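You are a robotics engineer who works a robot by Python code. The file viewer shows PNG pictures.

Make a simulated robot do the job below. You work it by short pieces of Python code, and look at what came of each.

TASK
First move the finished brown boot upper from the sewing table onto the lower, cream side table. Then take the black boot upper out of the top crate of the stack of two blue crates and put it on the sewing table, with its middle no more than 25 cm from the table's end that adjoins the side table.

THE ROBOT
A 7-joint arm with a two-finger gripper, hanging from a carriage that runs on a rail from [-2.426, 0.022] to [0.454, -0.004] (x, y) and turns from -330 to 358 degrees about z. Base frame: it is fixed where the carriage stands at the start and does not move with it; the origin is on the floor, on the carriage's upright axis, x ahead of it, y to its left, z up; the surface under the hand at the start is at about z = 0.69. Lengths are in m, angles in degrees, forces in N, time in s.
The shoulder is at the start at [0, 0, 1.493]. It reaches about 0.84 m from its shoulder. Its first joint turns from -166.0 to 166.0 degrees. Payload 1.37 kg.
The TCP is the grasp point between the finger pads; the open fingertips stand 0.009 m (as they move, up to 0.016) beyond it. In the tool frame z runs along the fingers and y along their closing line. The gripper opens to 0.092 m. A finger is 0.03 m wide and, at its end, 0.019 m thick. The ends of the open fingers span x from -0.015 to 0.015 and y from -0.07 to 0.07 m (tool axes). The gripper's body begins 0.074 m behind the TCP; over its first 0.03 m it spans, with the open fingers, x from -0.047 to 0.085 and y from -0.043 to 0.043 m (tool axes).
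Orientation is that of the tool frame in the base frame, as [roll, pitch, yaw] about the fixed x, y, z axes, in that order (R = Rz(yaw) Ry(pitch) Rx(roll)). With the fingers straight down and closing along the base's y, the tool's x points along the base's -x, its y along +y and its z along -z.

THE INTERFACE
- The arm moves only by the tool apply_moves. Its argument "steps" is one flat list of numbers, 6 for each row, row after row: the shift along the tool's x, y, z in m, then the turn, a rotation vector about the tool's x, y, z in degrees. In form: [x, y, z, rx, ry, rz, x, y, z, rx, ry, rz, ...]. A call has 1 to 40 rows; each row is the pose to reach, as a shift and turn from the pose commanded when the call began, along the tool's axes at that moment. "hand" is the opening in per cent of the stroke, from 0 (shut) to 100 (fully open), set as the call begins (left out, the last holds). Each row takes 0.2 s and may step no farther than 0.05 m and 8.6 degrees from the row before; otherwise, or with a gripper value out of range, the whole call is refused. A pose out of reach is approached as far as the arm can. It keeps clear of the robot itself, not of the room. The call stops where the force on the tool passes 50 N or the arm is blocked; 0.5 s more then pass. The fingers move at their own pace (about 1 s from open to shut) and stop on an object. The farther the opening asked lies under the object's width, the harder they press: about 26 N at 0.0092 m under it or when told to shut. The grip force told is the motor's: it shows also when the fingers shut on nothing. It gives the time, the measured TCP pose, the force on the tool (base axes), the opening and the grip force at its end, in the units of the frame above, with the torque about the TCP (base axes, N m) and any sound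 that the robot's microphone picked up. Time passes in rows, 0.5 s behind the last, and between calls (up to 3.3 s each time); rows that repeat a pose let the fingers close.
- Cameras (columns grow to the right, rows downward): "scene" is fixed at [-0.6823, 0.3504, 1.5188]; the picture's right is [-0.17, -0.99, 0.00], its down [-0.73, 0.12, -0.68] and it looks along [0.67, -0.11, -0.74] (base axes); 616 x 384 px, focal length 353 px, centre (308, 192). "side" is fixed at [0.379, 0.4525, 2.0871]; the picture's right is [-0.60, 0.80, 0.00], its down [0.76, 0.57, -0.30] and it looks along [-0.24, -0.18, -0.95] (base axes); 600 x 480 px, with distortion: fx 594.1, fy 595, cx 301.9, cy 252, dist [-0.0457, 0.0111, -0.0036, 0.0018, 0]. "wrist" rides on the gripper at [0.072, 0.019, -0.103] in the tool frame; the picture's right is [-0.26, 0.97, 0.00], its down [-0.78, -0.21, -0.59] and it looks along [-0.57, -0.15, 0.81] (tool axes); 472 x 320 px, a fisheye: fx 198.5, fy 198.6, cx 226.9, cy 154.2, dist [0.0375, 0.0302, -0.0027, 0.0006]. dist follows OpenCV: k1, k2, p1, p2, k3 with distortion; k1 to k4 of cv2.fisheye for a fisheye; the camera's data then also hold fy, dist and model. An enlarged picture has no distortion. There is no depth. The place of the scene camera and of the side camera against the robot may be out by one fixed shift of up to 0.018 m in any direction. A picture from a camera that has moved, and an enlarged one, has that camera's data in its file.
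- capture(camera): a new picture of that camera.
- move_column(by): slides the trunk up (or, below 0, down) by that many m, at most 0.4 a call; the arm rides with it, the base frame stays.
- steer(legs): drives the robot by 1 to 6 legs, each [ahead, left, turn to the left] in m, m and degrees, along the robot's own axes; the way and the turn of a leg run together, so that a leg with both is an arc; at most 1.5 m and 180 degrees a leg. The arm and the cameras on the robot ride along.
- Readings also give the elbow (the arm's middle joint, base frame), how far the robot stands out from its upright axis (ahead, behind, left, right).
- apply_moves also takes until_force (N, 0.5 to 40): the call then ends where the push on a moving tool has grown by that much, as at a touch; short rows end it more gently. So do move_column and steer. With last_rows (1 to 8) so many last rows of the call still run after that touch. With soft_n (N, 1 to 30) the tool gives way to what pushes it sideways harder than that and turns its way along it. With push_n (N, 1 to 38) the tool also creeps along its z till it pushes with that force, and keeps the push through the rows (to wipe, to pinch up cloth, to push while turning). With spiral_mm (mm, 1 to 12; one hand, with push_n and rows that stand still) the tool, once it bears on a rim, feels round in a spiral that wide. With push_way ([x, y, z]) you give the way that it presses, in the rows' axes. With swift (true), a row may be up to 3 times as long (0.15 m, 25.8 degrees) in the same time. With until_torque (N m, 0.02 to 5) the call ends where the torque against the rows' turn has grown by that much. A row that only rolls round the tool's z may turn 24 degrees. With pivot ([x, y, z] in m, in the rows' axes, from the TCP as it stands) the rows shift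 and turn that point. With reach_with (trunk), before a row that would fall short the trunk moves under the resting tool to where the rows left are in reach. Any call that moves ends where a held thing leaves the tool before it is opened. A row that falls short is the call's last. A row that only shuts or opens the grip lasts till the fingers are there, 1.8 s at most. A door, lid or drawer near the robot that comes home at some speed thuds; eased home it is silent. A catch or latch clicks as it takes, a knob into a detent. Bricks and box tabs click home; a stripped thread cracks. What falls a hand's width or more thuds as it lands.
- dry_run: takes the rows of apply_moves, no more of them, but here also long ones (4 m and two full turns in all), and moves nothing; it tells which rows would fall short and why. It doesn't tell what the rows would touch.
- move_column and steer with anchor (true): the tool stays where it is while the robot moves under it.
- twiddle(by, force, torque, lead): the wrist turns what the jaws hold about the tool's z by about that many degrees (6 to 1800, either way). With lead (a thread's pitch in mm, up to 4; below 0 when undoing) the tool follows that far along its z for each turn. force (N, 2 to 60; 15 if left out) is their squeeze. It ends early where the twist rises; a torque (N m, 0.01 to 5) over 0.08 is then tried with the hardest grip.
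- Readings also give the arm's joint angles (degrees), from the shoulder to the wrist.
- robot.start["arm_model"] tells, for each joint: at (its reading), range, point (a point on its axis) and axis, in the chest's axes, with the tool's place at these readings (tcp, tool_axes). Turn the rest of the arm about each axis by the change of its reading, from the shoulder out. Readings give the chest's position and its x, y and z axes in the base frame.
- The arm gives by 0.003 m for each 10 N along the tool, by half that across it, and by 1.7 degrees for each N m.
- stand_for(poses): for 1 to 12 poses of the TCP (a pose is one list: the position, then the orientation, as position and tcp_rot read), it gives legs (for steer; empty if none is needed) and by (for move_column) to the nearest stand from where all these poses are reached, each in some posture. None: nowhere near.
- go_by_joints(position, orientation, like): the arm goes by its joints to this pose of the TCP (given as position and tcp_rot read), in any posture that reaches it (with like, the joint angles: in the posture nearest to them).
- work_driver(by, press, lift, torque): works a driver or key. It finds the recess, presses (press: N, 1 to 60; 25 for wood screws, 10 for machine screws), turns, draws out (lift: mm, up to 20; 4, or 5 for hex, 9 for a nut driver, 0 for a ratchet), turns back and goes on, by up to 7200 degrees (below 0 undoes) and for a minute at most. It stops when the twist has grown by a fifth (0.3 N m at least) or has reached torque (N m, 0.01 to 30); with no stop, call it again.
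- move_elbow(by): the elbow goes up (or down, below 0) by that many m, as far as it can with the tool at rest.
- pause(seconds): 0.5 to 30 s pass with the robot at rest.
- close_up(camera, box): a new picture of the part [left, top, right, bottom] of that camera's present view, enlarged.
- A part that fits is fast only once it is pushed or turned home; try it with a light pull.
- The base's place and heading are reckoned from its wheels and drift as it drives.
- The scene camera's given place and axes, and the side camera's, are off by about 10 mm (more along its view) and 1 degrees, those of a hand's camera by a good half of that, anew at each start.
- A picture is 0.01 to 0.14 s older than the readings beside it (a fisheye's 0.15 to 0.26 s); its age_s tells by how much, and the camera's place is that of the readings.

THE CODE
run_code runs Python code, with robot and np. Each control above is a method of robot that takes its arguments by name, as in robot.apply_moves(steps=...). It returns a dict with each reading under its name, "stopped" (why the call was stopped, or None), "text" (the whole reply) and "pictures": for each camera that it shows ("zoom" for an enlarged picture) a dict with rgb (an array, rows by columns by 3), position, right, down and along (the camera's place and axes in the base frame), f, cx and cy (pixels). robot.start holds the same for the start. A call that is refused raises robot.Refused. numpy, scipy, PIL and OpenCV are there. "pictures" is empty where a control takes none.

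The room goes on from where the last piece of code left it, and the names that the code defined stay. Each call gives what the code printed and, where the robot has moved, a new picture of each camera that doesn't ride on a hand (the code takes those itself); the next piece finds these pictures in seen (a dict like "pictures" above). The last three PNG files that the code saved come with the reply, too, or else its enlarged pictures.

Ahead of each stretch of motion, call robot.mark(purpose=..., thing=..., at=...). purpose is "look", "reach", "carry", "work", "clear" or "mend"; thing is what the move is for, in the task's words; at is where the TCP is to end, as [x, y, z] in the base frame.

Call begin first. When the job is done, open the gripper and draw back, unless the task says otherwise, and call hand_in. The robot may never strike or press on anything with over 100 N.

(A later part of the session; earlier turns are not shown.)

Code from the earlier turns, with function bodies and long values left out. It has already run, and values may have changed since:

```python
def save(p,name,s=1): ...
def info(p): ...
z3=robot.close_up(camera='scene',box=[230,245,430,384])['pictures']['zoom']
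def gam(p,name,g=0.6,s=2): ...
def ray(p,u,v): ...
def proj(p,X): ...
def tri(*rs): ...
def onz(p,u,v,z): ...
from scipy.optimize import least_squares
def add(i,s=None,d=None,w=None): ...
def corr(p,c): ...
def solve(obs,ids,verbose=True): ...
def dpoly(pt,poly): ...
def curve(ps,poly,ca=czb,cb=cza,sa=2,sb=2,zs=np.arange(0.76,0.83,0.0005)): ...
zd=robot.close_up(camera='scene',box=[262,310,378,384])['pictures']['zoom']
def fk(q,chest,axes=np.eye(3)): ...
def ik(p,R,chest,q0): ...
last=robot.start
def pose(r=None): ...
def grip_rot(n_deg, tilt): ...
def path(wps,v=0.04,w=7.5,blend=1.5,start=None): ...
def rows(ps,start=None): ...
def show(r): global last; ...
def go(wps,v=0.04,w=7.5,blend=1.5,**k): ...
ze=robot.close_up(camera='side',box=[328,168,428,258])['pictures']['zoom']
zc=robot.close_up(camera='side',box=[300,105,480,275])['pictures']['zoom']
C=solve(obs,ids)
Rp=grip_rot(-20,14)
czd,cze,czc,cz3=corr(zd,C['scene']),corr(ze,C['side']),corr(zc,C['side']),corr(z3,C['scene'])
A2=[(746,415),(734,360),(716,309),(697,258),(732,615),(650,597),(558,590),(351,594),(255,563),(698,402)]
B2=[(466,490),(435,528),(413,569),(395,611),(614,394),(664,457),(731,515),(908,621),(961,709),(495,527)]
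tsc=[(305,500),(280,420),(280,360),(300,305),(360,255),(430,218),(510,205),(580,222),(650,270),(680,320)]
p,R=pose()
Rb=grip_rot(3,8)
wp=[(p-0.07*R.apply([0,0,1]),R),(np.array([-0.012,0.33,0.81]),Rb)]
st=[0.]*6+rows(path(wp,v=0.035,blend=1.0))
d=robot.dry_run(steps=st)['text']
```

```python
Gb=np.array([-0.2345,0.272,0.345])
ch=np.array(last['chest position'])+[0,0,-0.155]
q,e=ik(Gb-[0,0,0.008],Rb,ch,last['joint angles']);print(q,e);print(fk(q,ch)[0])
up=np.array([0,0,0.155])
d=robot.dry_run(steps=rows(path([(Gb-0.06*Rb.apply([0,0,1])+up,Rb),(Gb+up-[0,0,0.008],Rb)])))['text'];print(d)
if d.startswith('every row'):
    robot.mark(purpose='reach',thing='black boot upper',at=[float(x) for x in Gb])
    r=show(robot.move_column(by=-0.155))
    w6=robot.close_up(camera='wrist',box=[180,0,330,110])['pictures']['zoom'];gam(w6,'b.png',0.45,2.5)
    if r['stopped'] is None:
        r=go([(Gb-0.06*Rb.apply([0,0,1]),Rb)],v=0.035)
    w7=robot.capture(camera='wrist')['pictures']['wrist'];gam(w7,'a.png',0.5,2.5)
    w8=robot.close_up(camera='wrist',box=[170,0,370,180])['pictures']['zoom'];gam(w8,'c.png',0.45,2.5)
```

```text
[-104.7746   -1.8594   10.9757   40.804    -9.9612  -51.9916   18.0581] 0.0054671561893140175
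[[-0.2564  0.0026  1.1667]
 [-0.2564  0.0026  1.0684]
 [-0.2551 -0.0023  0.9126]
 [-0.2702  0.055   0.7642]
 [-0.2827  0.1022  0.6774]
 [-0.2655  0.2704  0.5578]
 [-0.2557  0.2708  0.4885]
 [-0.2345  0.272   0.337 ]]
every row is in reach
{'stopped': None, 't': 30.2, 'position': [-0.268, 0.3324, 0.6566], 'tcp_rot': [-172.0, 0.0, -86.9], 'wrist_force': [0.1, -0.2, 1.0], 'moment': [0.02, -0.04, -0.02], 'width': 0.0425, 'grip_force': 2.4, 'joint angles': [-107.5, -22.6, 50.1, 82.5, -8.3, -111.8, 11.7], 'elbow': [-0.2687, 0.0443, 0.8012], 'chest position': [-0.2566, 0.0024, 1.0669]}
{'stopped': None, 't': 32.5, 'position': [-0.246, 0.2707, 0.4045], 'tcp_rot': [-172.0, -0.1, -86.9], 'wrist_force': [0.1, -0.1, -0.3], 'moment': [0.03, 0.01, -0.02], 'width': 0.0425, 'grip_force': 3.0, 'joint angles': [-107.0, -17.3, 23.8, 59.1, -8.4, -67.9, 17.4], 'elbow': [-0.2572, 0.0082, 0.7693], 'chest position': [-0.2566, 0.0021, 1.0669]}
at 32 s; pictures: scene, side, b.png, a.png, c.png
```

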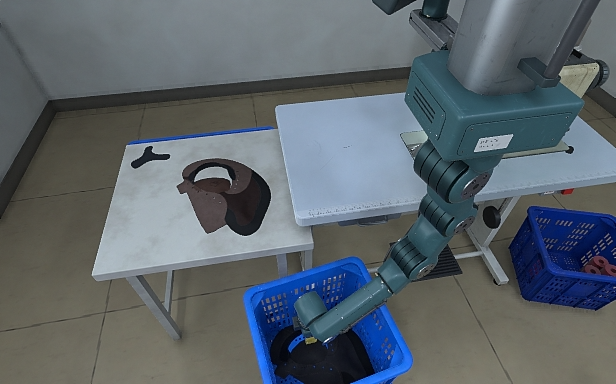

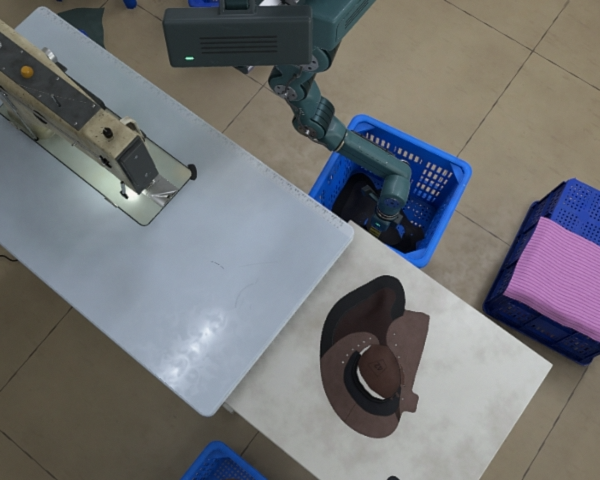

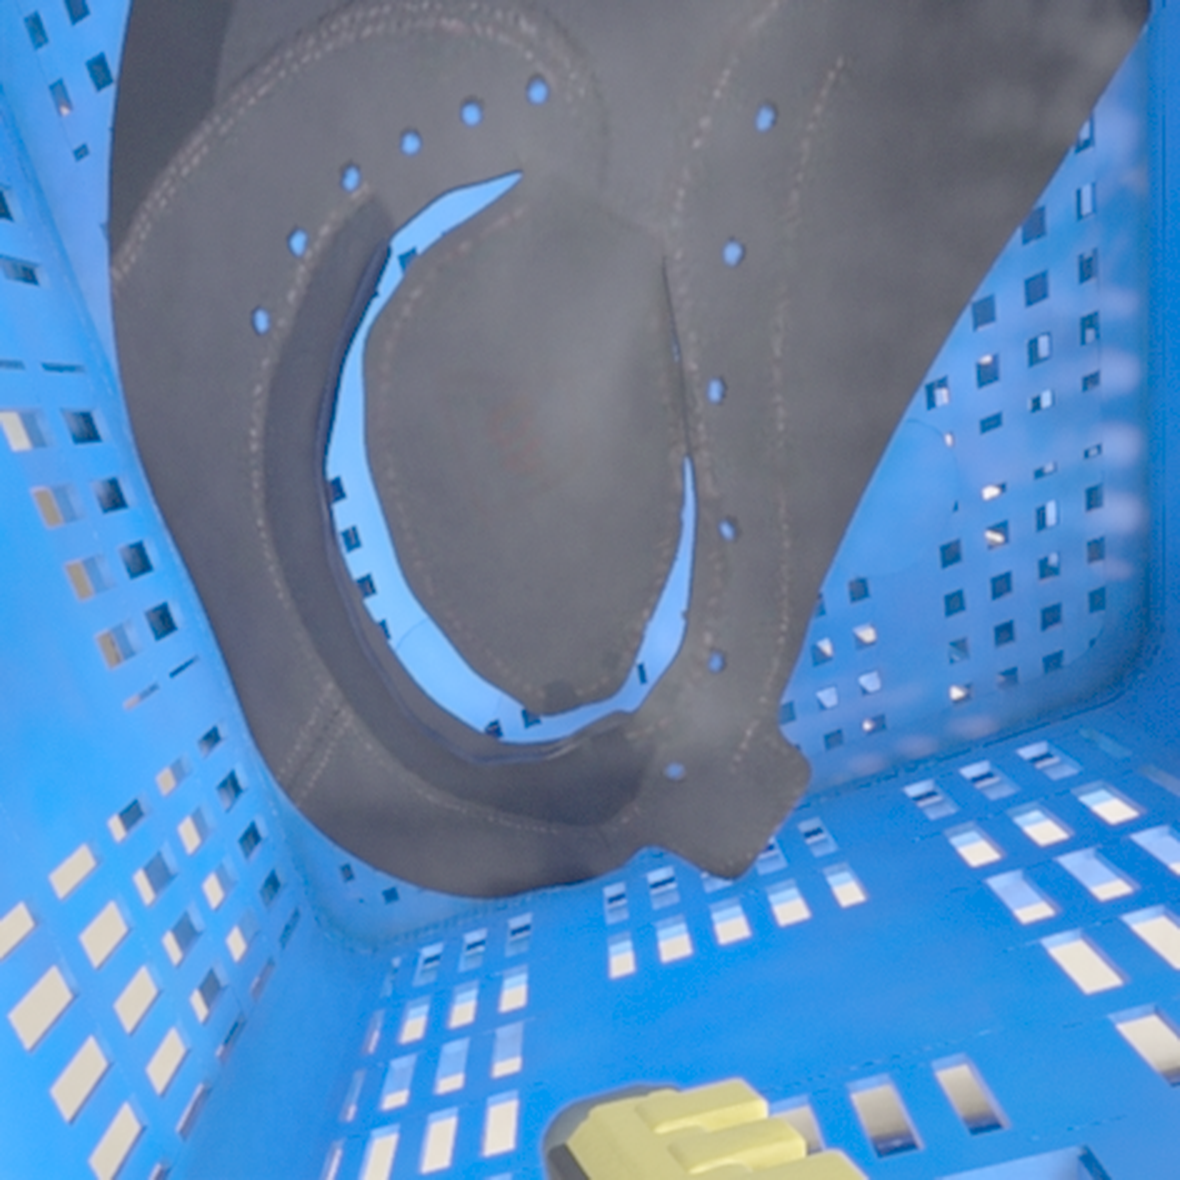

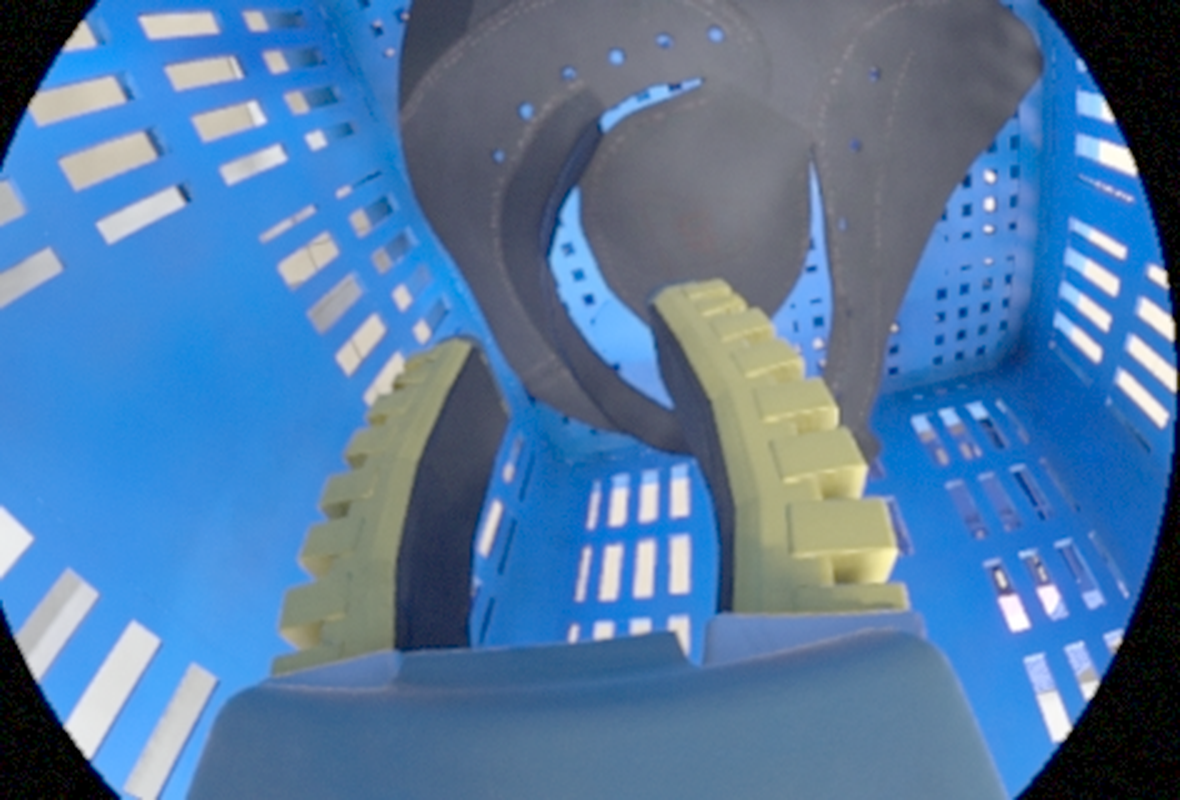

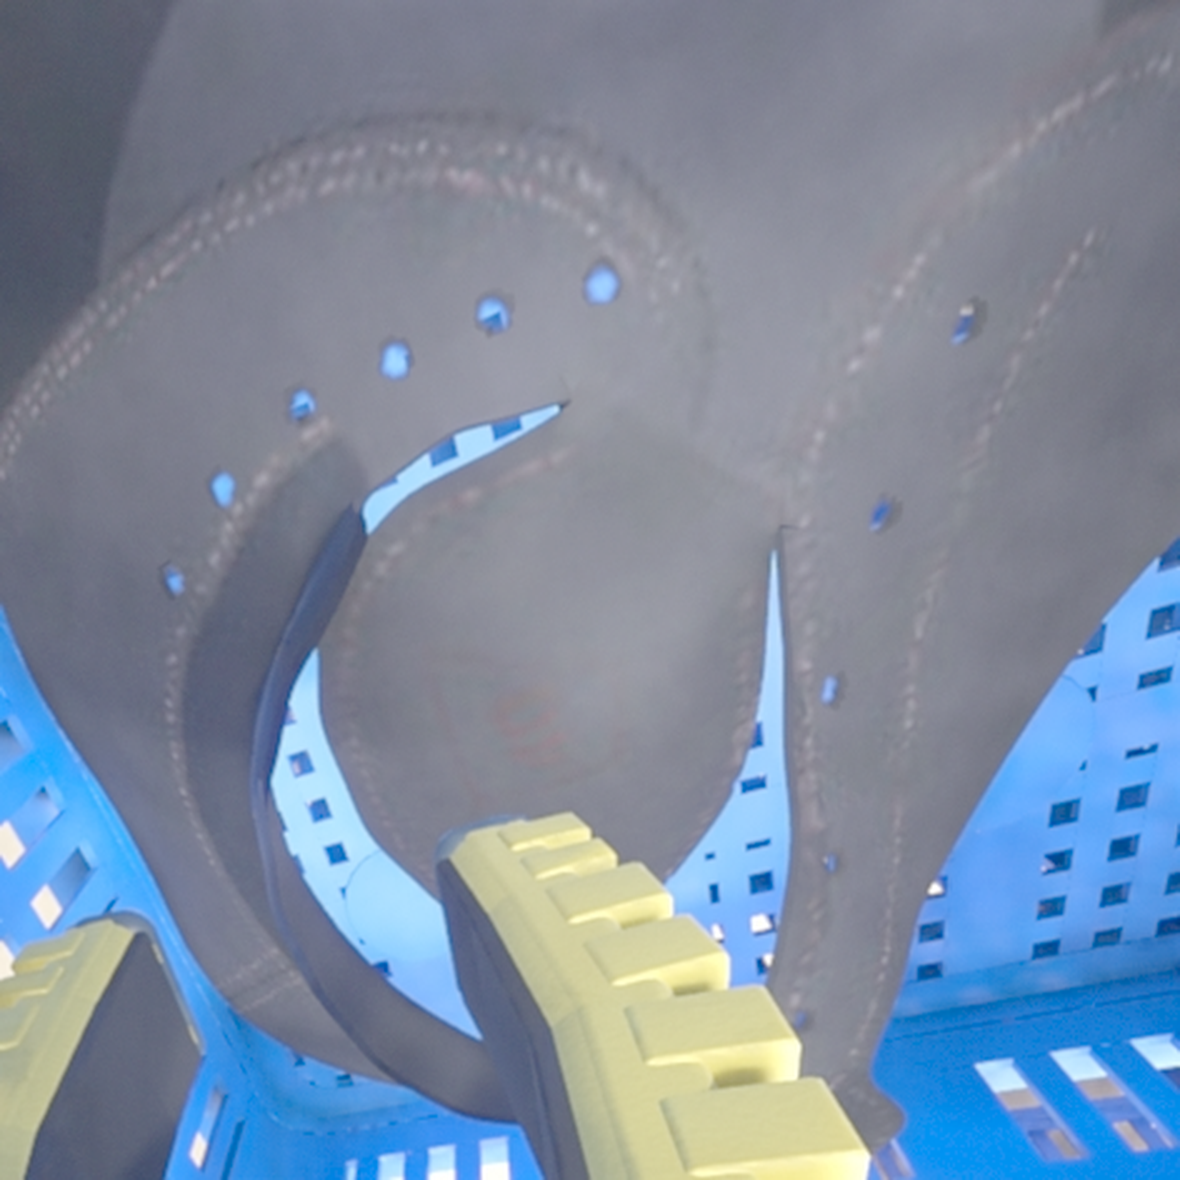

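```python
cw6,cw8=corr(w6,C['wrist']),corr(w8,C['wrist'])
E=[((746,415),(466,490),(537,90),(601,283)),((734,360),(435,528),(472,112),(494,314)),((716,309),(413,569),(411,141),(396,359)),((697,258),(395,611),(351,176),(302,404)),((660,214),None,(297,241),(223,488)),((612,182),None,(260,320),(173,579)),((732,615),(614,394),(766,116),(966,320)),((650,597),(664,457),(734,251),(883,513)),((558,590),(731,515),(716,389),(831,689)),((698,402),(495,527),(524,171),(568,402))]
def sh(p,d): q=dict(p);q['position']=p['position']+d;return q
def res(x):
    X=x[6:].reshape(-1,3);r=[]
    for (a,b,c,d),Xi in zip(E,X):
        r+=list(proj(sh(czd,x[:3]),Xi)[0]-np.array(a)/2)
        if b: r+=list(proj(sh(cze,x[3:6]),Xi)[0]-np.array(b)/2)
        r+=list(proj(cw6,Xi)[0]-np.array(c)/2.5+.3)+list(proj(cw8,Xi)[0]-np.array(d)/2.5+.3)
    return np.r_[r,x[:6]/0.005,(x[:3]-x[3:6])/0.003]
X0=np.array([onz(czd,e[0][0]/2,e[0][1]/2,0.32) for e in E])
s=least_squares(res,np.r_[np.zeros(6),X0.ravel()]);print(s.x[:6],np.abs(s.fun).max());print(s.x[6:].reshape(-1,3))
czd2=sh(czd,s.x[:3])
t8=[(365,535),(345,590),(315,650),(290,695),(272,760),(268,810),(278,900),(305,975),(365,1052),(430,1100),(510,1122)]
c8=[(355,505),(310,580),(270,670),(255,750),(270,800),(295,870),(340,935),(400,985),(470,1035)]
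print('top');TB=curve([(650,270),(580,222),(510,205),(470,210),(430,218),(360,255),(300,305)],t8,czd2,cw8,2,2.5,np.arange(0.30,0.39,0.0005))
print('crease');CB=curve([(650,280),(590,242),(520,227),(475,235),(430,252),(360,297),(310,350)],c8,czd2,cw8,2,2.5,np.arange(0.30,0.39,0.0005))
print('stitch');curve([(600,190),(520,172),(440,180),(350,225),(290,265)],[(200,585),(178,650),(172,720),(185,810),(215,880),(270,945),(300,985)],czd2,cw8,2,2.5,np.arange(0.28,0.39,0.0005))
print('tongue');curve([(600,278),(520,278),(470,295),(410,328)],[(365,540),(320,650),(320,720),(345,790),(380,850),(435,900)],czd2,cw8,2,2.5,np.arange(0.26,0.39,0.0005))
print(tri(ray(czd2,262,203),ray(cw8,530/2.5,725/2.5)))
```

```text
[0.004  0.0022 0.0059 0.0039 0.0002 0.0061] 2.4461542815046515
[[-0.2971  0.1959  0.3221]
 [-0.2806  0.1961  0.324 ]
 [-0.2648  0.1985  0.3269]
 [-0.249   0.2015  0.3304]
 [-0.231   0.2101  0.3251]
 [-0.2167  0.2232  0.3231]
 [-0.3522  0.2128  0.3175]
 [-0.3434  0.2372  0.3209]
 [-0.3375  0.2649  0.3263]
 [-0.2916  0.2102  0.3249]]
top
(650, 270) [-0.2575  0.2195  0.351 ] 0.5
(580, 222) [-0.2421  0.2392  0.36  ] 0.1
(510, 205) [-0.234   0.2602  0.363 ] 0.1
(470, 210) [-0.2312  0.2726  0.3575] 0.2
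(430, 218) [-0.2402  0.2866  0.3805] 0.1
(360, 255) [-0.2438  0.3095  0.3705] 0.2
(300, 305) [-0.2525  0.33    0.362 ] 0.1
crease
(650, 280) [-0.2535  0.2181  0.331 ] 0.4
(590, 242) [-0.2385  0.2347  0.332 ] 0.3
(520, 227) [-0.2258  0.2553  0.3215] 0.0
(475, 235) [-0.2502  0.2741  0.3865] 0.1
(430, 252) [-0.244   0.2875  0.363 ] 0.1
(360, 297) [-0.2454  0.3107  0.34  ] 0.0
(310, 350) [-0.2574  0.3286  0.336 ] 0.2
stitch
(600, 190) [-0.2199  0.2276  0.325 ] 0.3
(520, 172) [-0.2037  0.2512  0.3105] 0.1
(440, 180) [-0.2167  0.2799  0.349 ] 0.2
(350, 225) [-0.2187  0.3101  0.3305] 0.1
(290, 265) [-0.2209  0.3308  0.312 ] 14.4
tongue
(600, 278) [-0.2482  0.2333  0.326 ] 0.1
(520, 278) [-0.2374  0.2574  0.309 ] 0.3
(470, 295) [-0.2372  0.274   0.3015] 0.0
(410, 328) [-0.2492  0.2957  0.316 ] 0.0
(array([-0.2824,  0.2643,  0.3236]), [0.0004, 0.0004])
at 32 s; pictures: none, as the robot has not moved
```

```python
Gb=np.array([-0.2308,0.270,0.3495])
robot.mark(purpose='reach',thing='black boot upper',at=[float(x) for x in Gb])
r=go([(Gb,Rb)],v=0.02)
if r['stopped'] is None and np.linalg.norm(r['wrist_force'])<6:
    r=show(robot.apply_moves(steps=[0]*6,hand=0))
w9=robot.capture(camera='wrist')['pictures']['wrist'];gam(w9,'a.png',0.5,2.5)
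gam(robot.close_up(camera='wrist',box=[170,60,310,210])['pictures']['zoom'],'b.png',0.45,2)
```

```text
{'stopped': None, 't': 34.0, 'position': [-0.2269, 0.2713, 0.3488], 'tcp_rot': [-172.0, 0.0, -86.9], 'wrist_force': [0.0, -0.2, 0.7], 'moment': [0.0, 0.01, -0.01], 'width': 0.0425, 'grip_force': 3.0, 'joint angles': [-103.2, -5.9, 14.3, 44.9, -9.6, -55.1, 15.9], 'elbow': [-0.2647, 0.0417, 0.7649], 'chest position': [-0.2566, 0.0024, 1.0669]}
{'stopped': None, 't': 35.4, 'position': [-0.2282, 0.2709, 0.3493], 'tcp_rot': [-172.1, 0.0, -87.0], 'wrist_force': [-1.1, -0.7, 0.5], 'moment': [-0.04, 0.02, 0.01], 'width': 0.0, 'grip_force': 19.5, 'joint angles': [-103.0, -5.5, 14.1, 44.6, -9.6, -54.9, 15.8], 'elbow': [-0.2679, 0.0431, 0.7641], 'chest position': [-0.2569, 0.0023, 1.0669]}
at 35 s; pictures: scene, side, a.png, b.png
```

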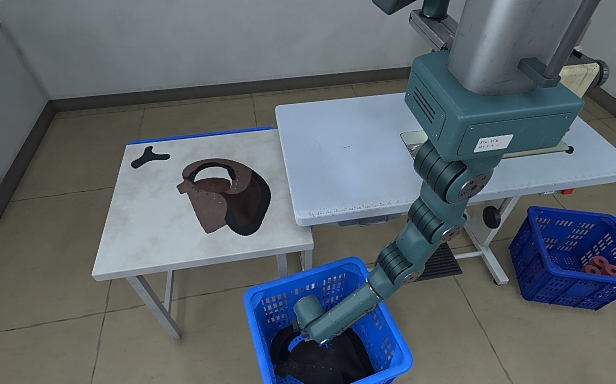

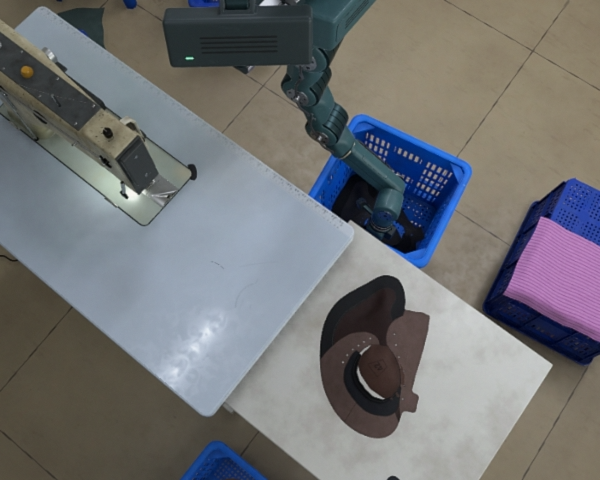

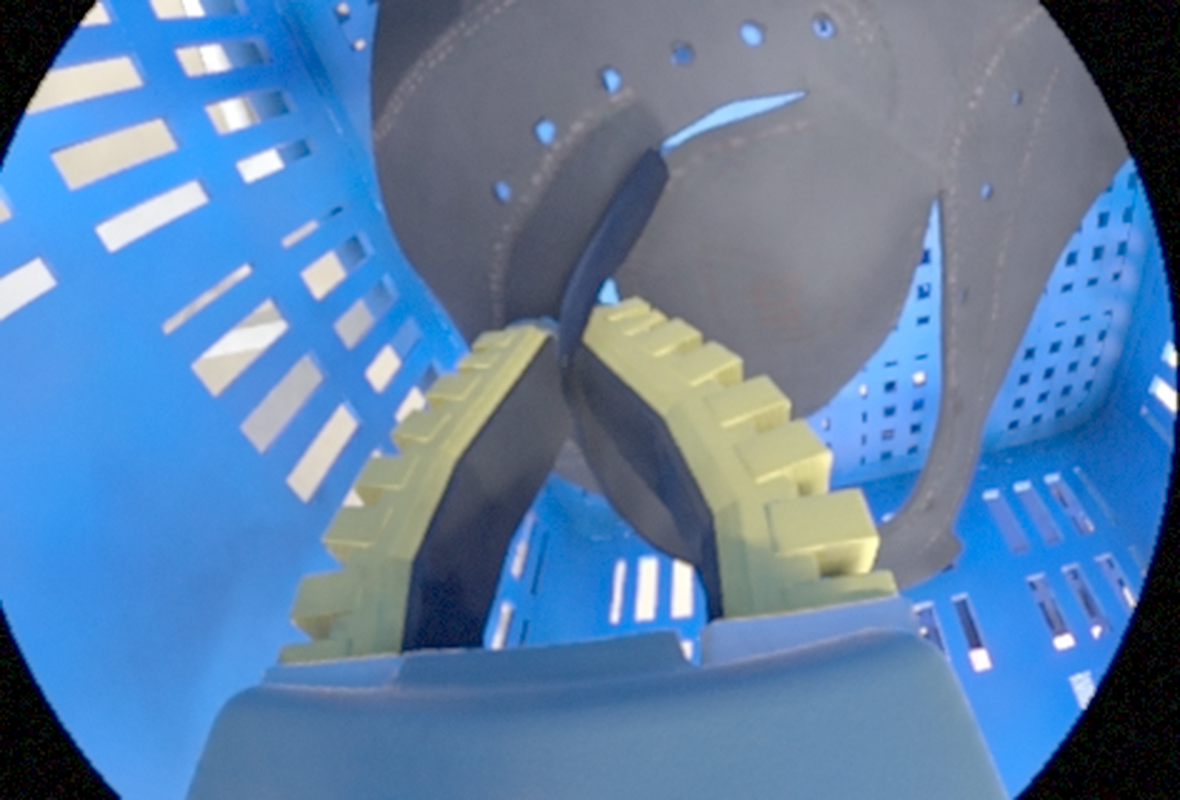

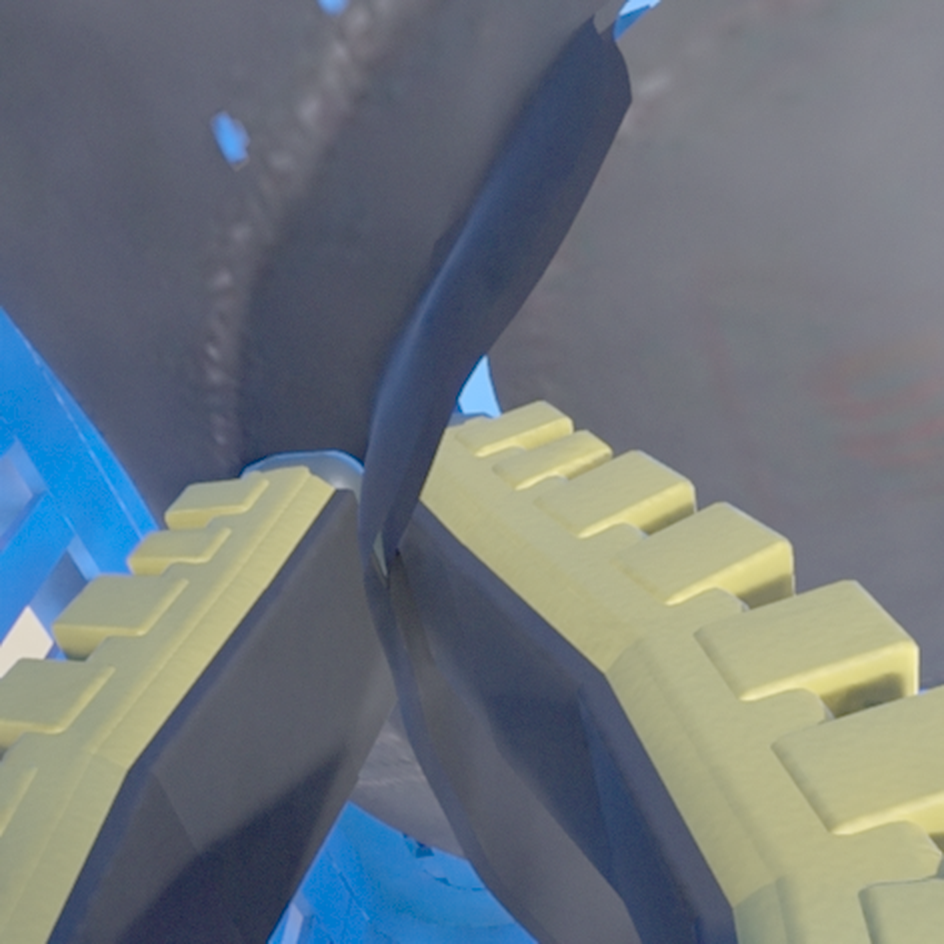

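```python
robot.mark(purpose='carry',thing='black boot upper',at=[0.23,0.13,0.807])
Rl=grip_rot(3,14)
r=go([(np.array([-0.238,0.268,0.41]),grip_rot(3,10)),(np.array([-0.262,0.267,0.51]),Rl)],v=0.022)
w9=robot.capture(camera='wrist')['pictures']['wrist'];gam(w9,'a.png',0.5,2.5)
gam(robot.close_up(camera='scene',box=[230,245,430,384])['pictures']['zoom'],'b.png',0.5,2)
gam(robot.close_up(camera='side',box=[300,105,480,275])['pictures']['zoom'],'c.png',0.5,2)
```

```text
{'stopped': None, 't': 37.5, 'position': [-0.2628, 0.2687, 0.5087], 'tcp_rot': [-165.9, 0.1, -87.2], 'wrist_force': [-0.5, -0.6, -1.5], 'moment': [0.02, -0.05, -0.02], 'width': 0.0, 'grip_force': 19.0, 'joint angles': [-115.3, -29.1, 35.9, 76.3, -13.0, -88.8, 23.7], 'elbow': [-0.2477, -0.0169, 0.7821], 'chest position': [-0.2566, 0.0024, 1.0669]}
at 39 s; pictures: scene, side, a.png, b.png, c.png
```

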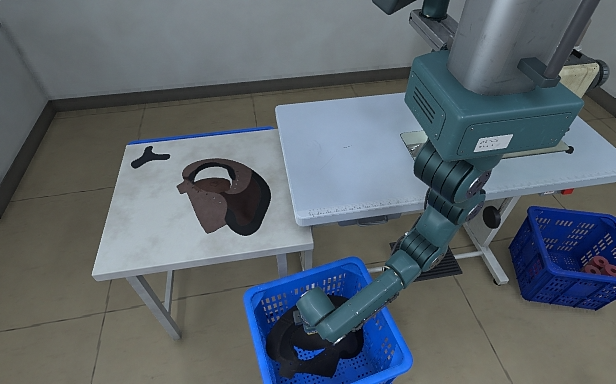

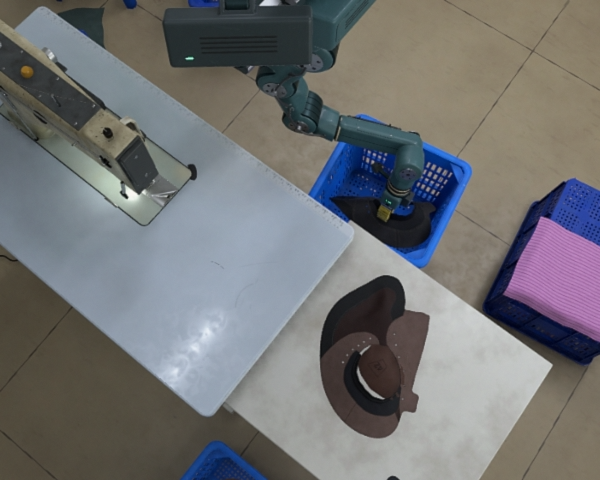

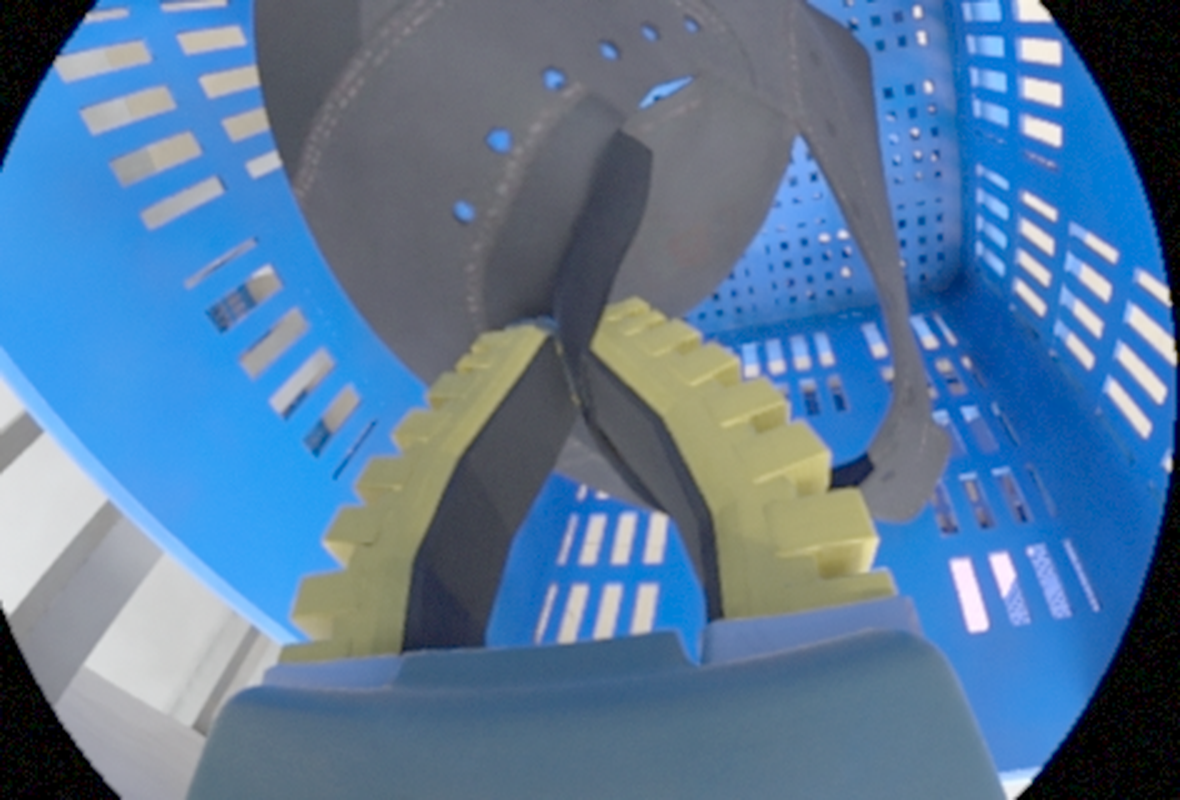

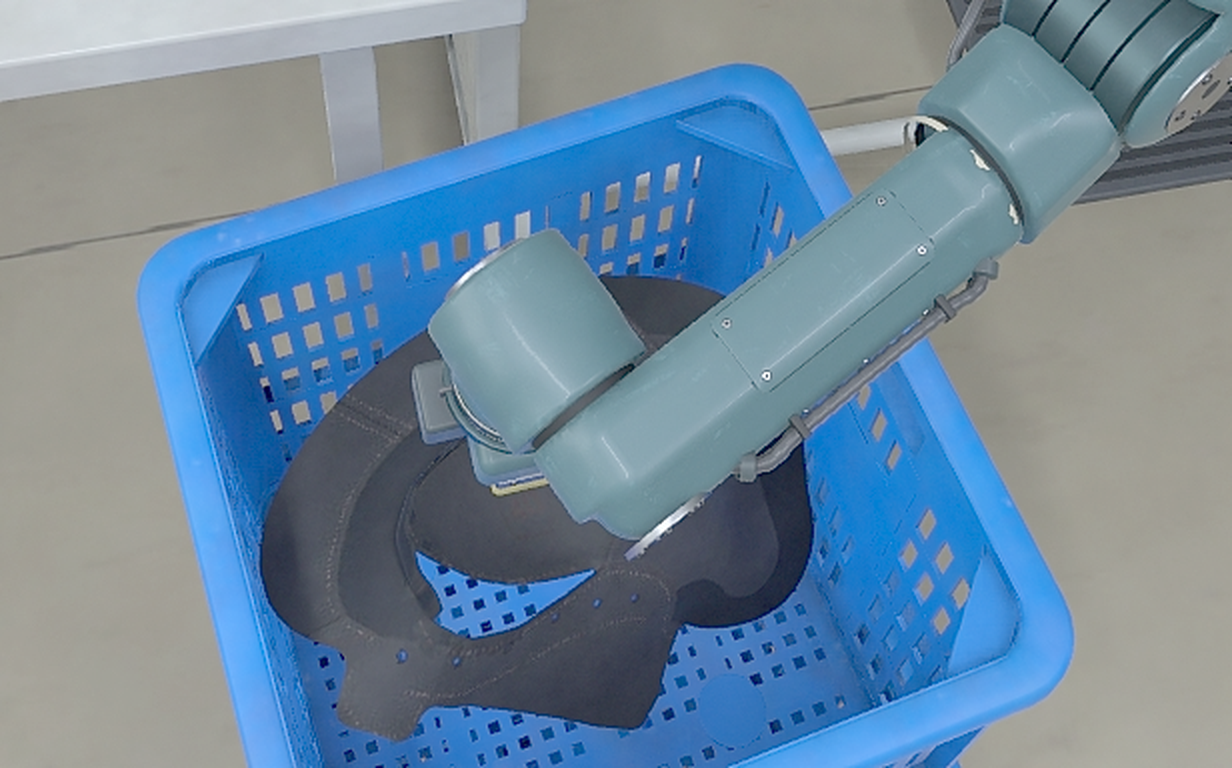

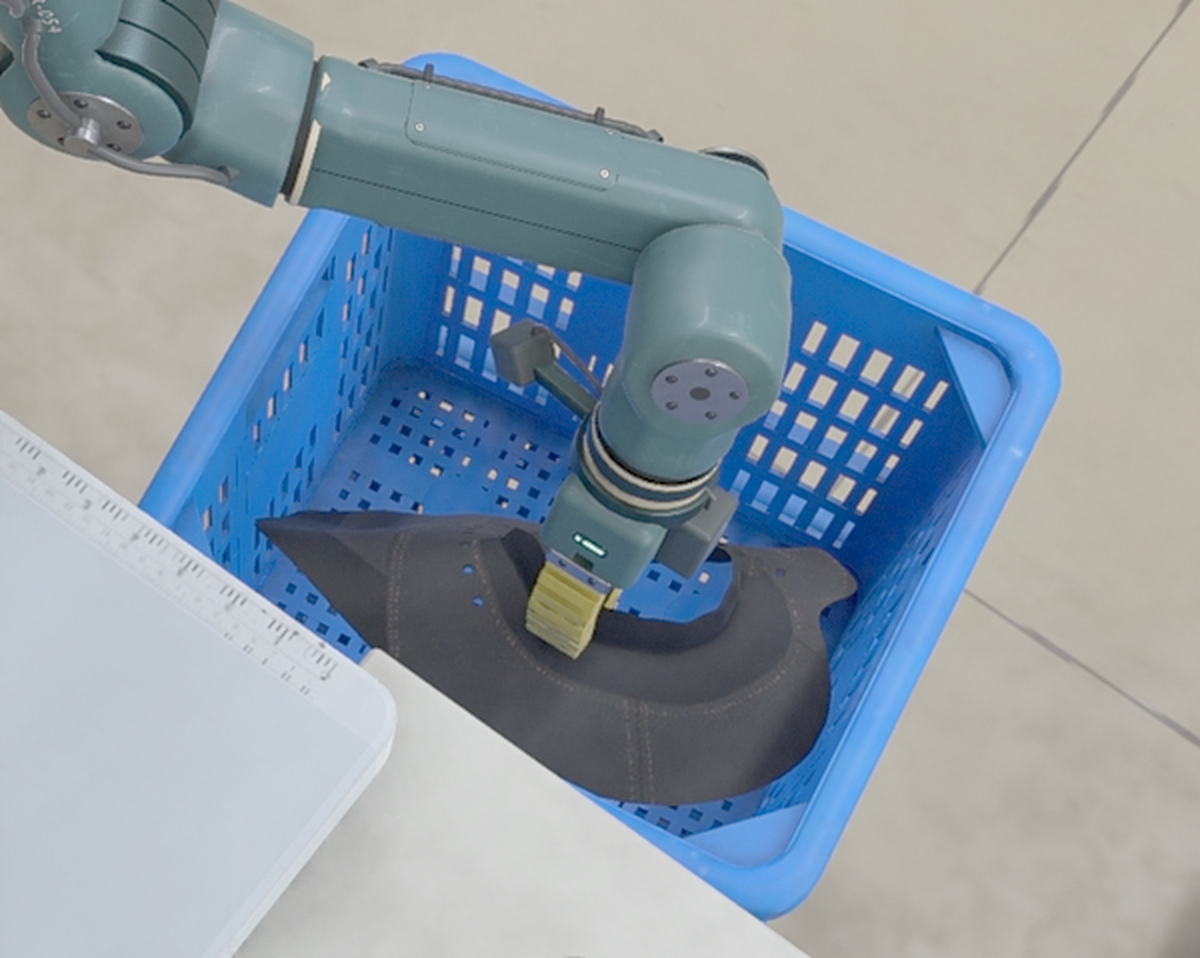

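```python
wp=[(np.array([-0.275,0.262,0.66]),Rl)]
d=robot.dry_run(steps=rows(path(wp)))['text'];print(d)
if d.startswith('every row'):
    robot.mark(purpose='carry',thing='black boot upper',at=[0.24,0.115,0.807])
    r=go(wp,v=0.03)
    if r['stopped'] is None and np.linalg.norm(r['wrist_force'])<4: r=show(robot.move_column(by=0.38))
    w9=robot.capture(camera='wrist')['pictures']['wrist'];gam(w9,'a.png',0.5,2.5)
    s1=robot.capture(camera='scene')['pictures']['scene'];gam(s1,'b.png',0.55,2.5)
    d1=robot.capture(camera='side')['pictures']['side'];gam(d1,'c.png',0.55,2.5)
```

```text
every row is in reach
{'stopped': None, 't': 44.2, 'position': [-0.2714, 0.2618, 0.6593], 'tcp_rot': [-166.1, 0.0, -87.0], 'wrist_force': [0.0, -0.9, -1.3], 'moment': [0.01, -0.04, 0.02], 'width': 0.0, 'grip_force': 19.0, 'joint angles': [-117.8, -37.3, 51.3, 94.9, -13.8, -114.2, 19.9], 'elbow': [-0.2455, -0.0187, 0.8005], 'chest position': [-0.2566, 0.0023, 1.0669]}
{'stopped': None, 't': 49.4, 'position': [-0.2726, 0.2613, 1.0381], 'tcp_rot': [-166.1, 0.0, -87.0], 'wrist_force': [-0.3, 0.1, -1.3], 'moment': [0.03, -0.05, -0.01], 'width': 0.0, 'grip_force': 19.6, 'joint angles': [-117.8, -39.5, 54.9, 92.6, -13.7, -113.4, 20.1], 'elbow': [-0.2462, -0.0181, 1.1812], 'chest position': [-0.2568, 0.0021, 1.4451]}
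at 50 s; pictures: scene, side, a.png, b.png, c.png
```

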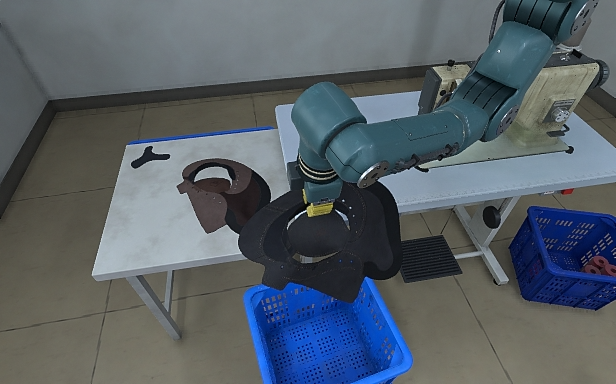

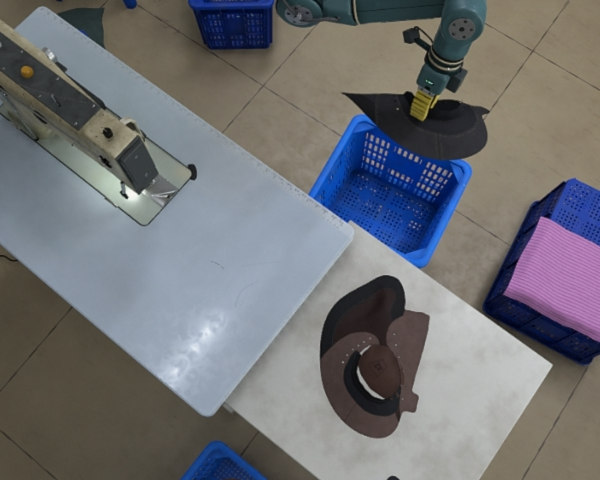

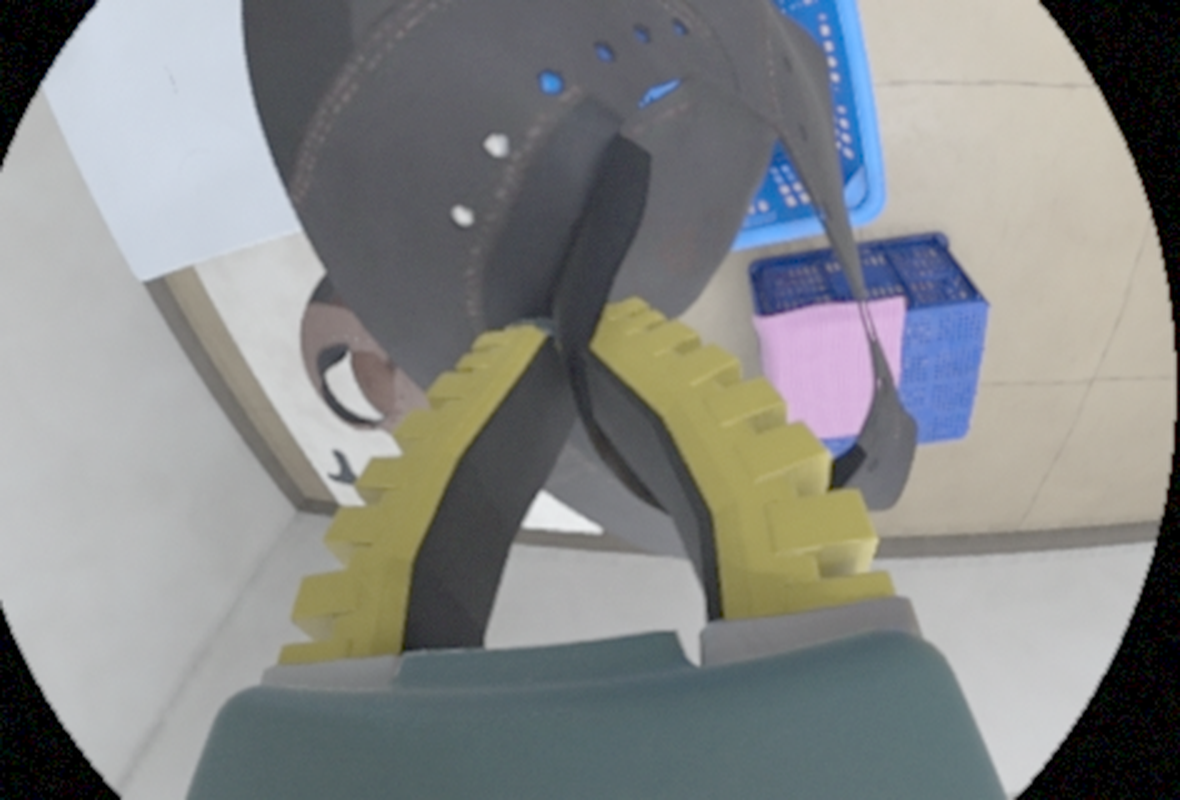

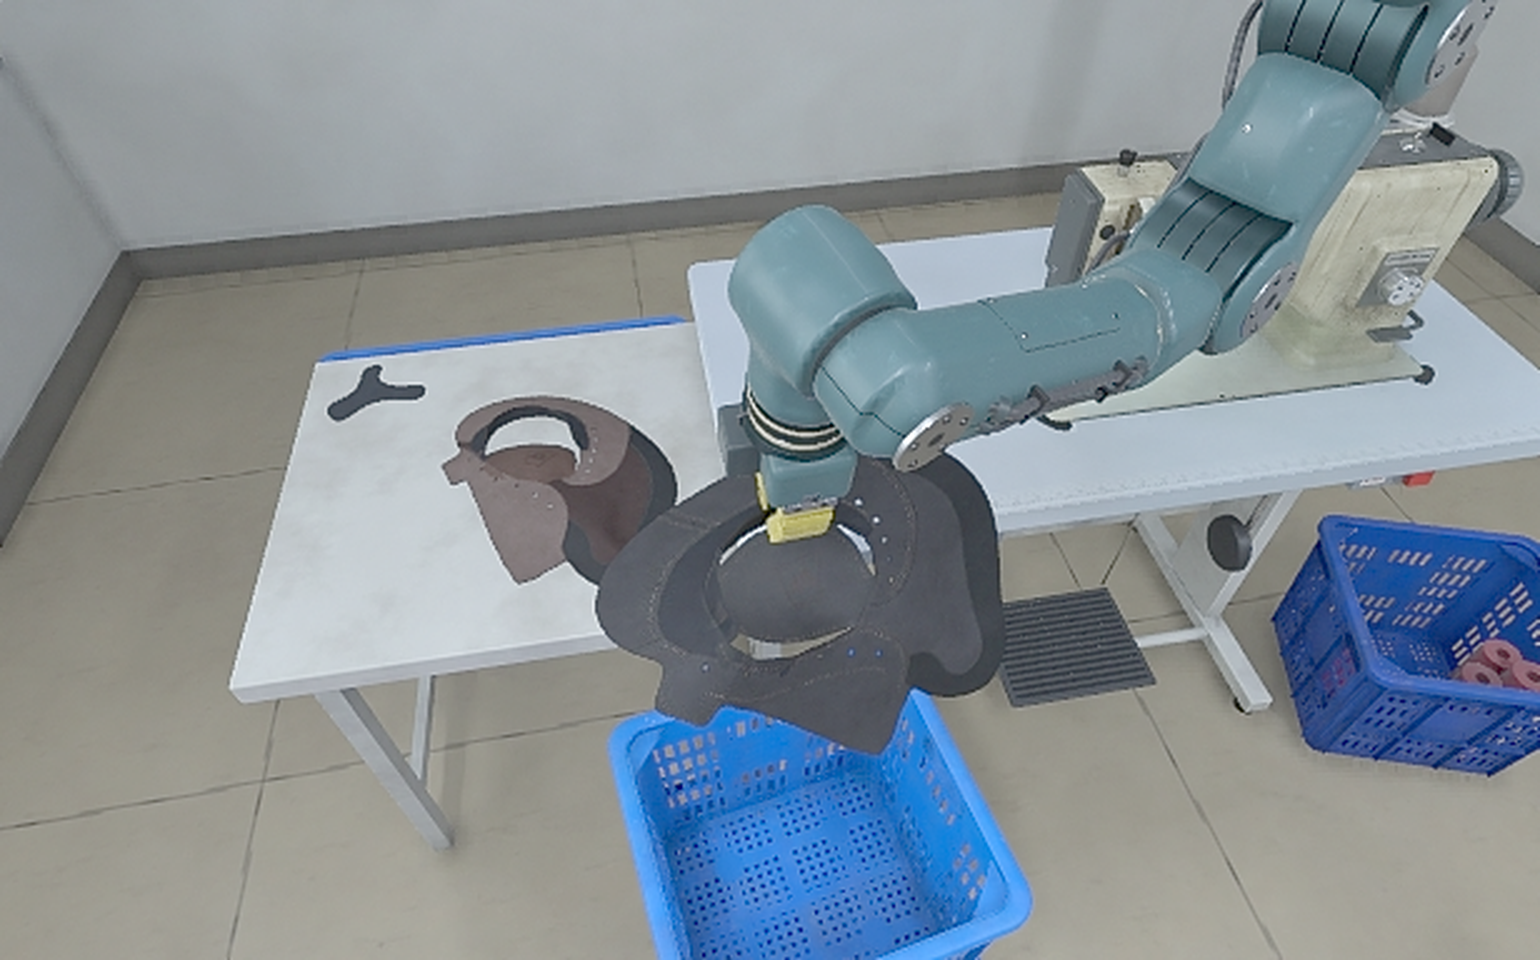

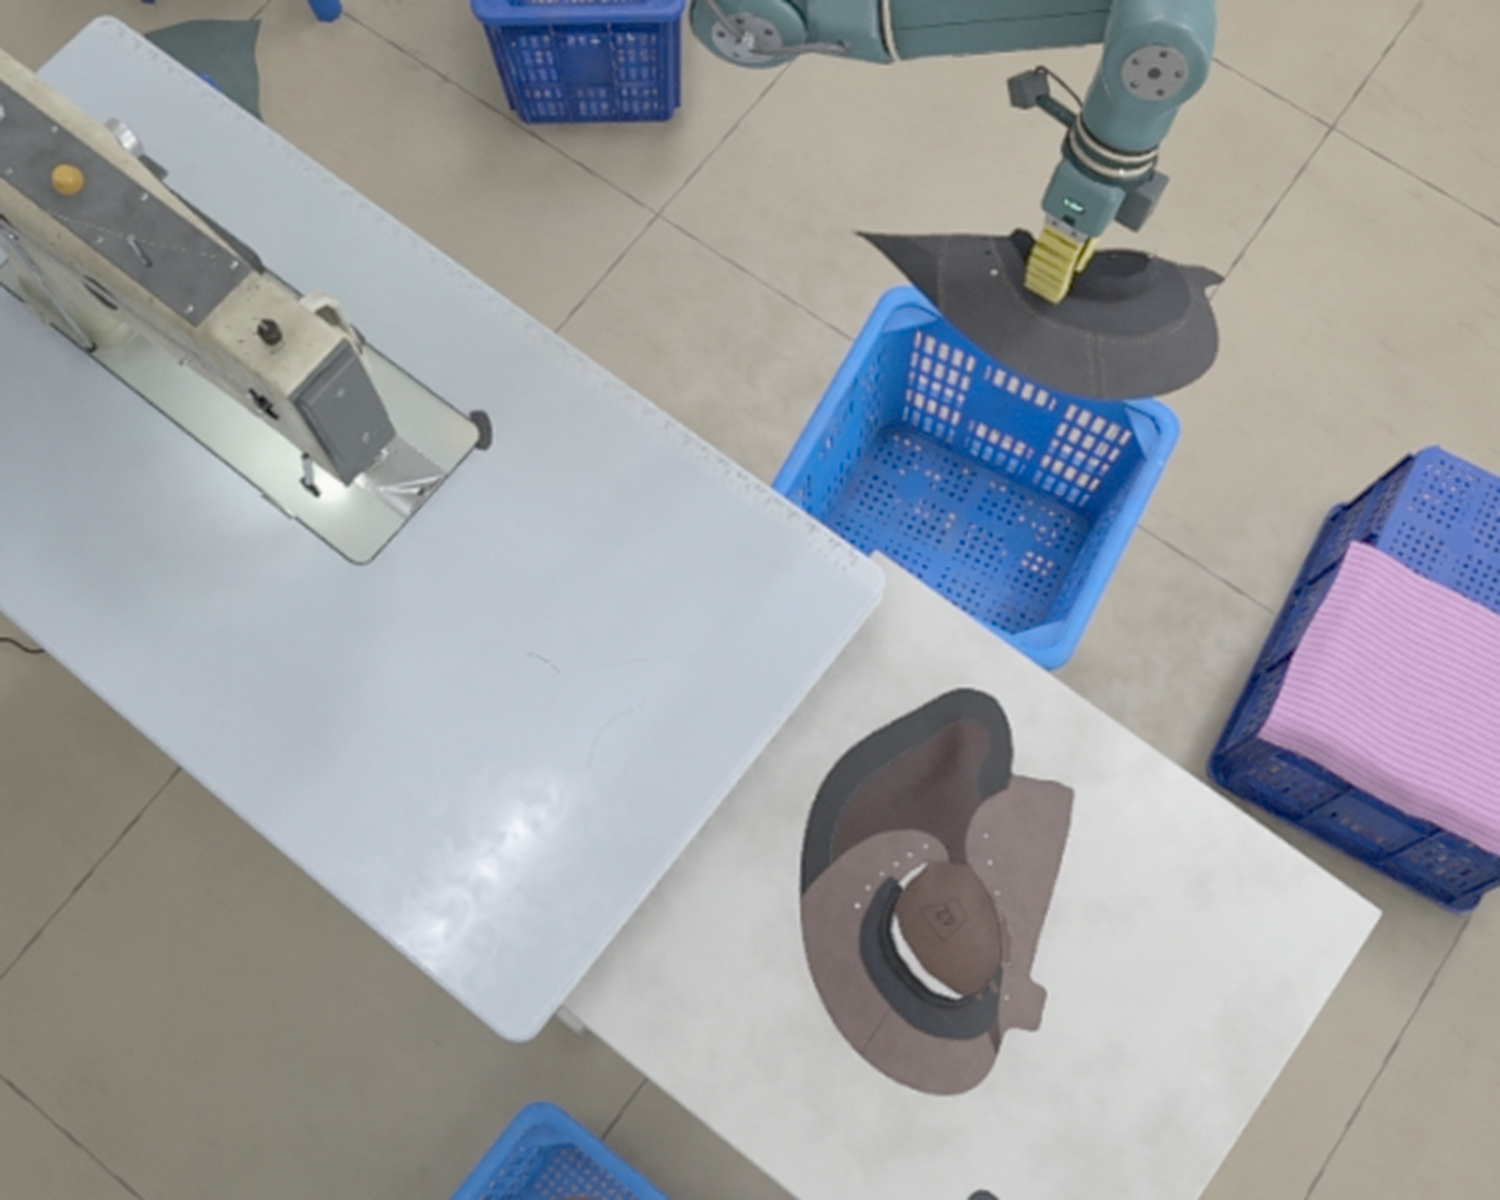

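```python
robot.mark(purpose='carry',thing='black boot upper',at=[0.24,0.11,0.807])
r=show(robot.steer(legs=[[0.15,0,0]]))
wp=[(np.array([0.06,0.2,1.02]),grip_rot(-15,7)),(np.array([0.155,0.11,0.97]),grip_rot(-24,0))]
d=robot.dry_run(steps=rows(path(wp+[(np.array([0.205,0.11,0.895]),grip_rot(-24,3)),(np.array([0.24,0.11,0.805]),grip_rot(-24,12))])))['text'];print(d)
if d.startswith('every row') and r['stopped'] is None:
    r=go(wp,v=0.032)
h1=robot.close_up(camera='scene',box=[250,70,430,230])['pictures']['zoom'];gam(h1,'b.png',0.5,2)
h2=robot.close_up(camera='side',box=[150,150,350,370])['pictures']['zoom'];gam(h2,'c.png',0.5,2)
```

```text
{'stopped': None, 't': 52.0, 'position': [-0.1225, 0.2595, 1.0393], 'tcp_rot': [-166.1, 0.0, -87.0], 'wrist_force': [-0.5, -1.2, -0.7], 'moment': [0.03, -0.02, -0.03], 'width': 0.0, 'grip_force': 19.8, 'joint angles': [-117.8, -39.5, 55.0, 92.7, -13.7, -113.6, 20.1], 'elbow': [-0.0938, -0.0207, 1.1822], 'chest position': [-0.1049, 0.0013, 1.4454]}
every row is in reach
{'stopped': None, 't': 55.4, 'position': [0.1565, 0.111, 0.9719], 'tcp_rot': [-179.7, -0.2, -113.8], 'wrist_force': [0.1, -0.1, -0.7], 'moment': [0.04, -0.05, 0.05], 'width': 0.0, 'grip_force': 19.0, 'joint angles': [-35.4, -35.1, 49.6, 85.8, -0.3, -100.3, -30.6], 'elbow': [-0.1179, -0.0105, 1.173], 'chest position': [-0.1042, 0.0011, 1.4463]}
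at 56 s; pictures: scene, side, b.png, c.png
```

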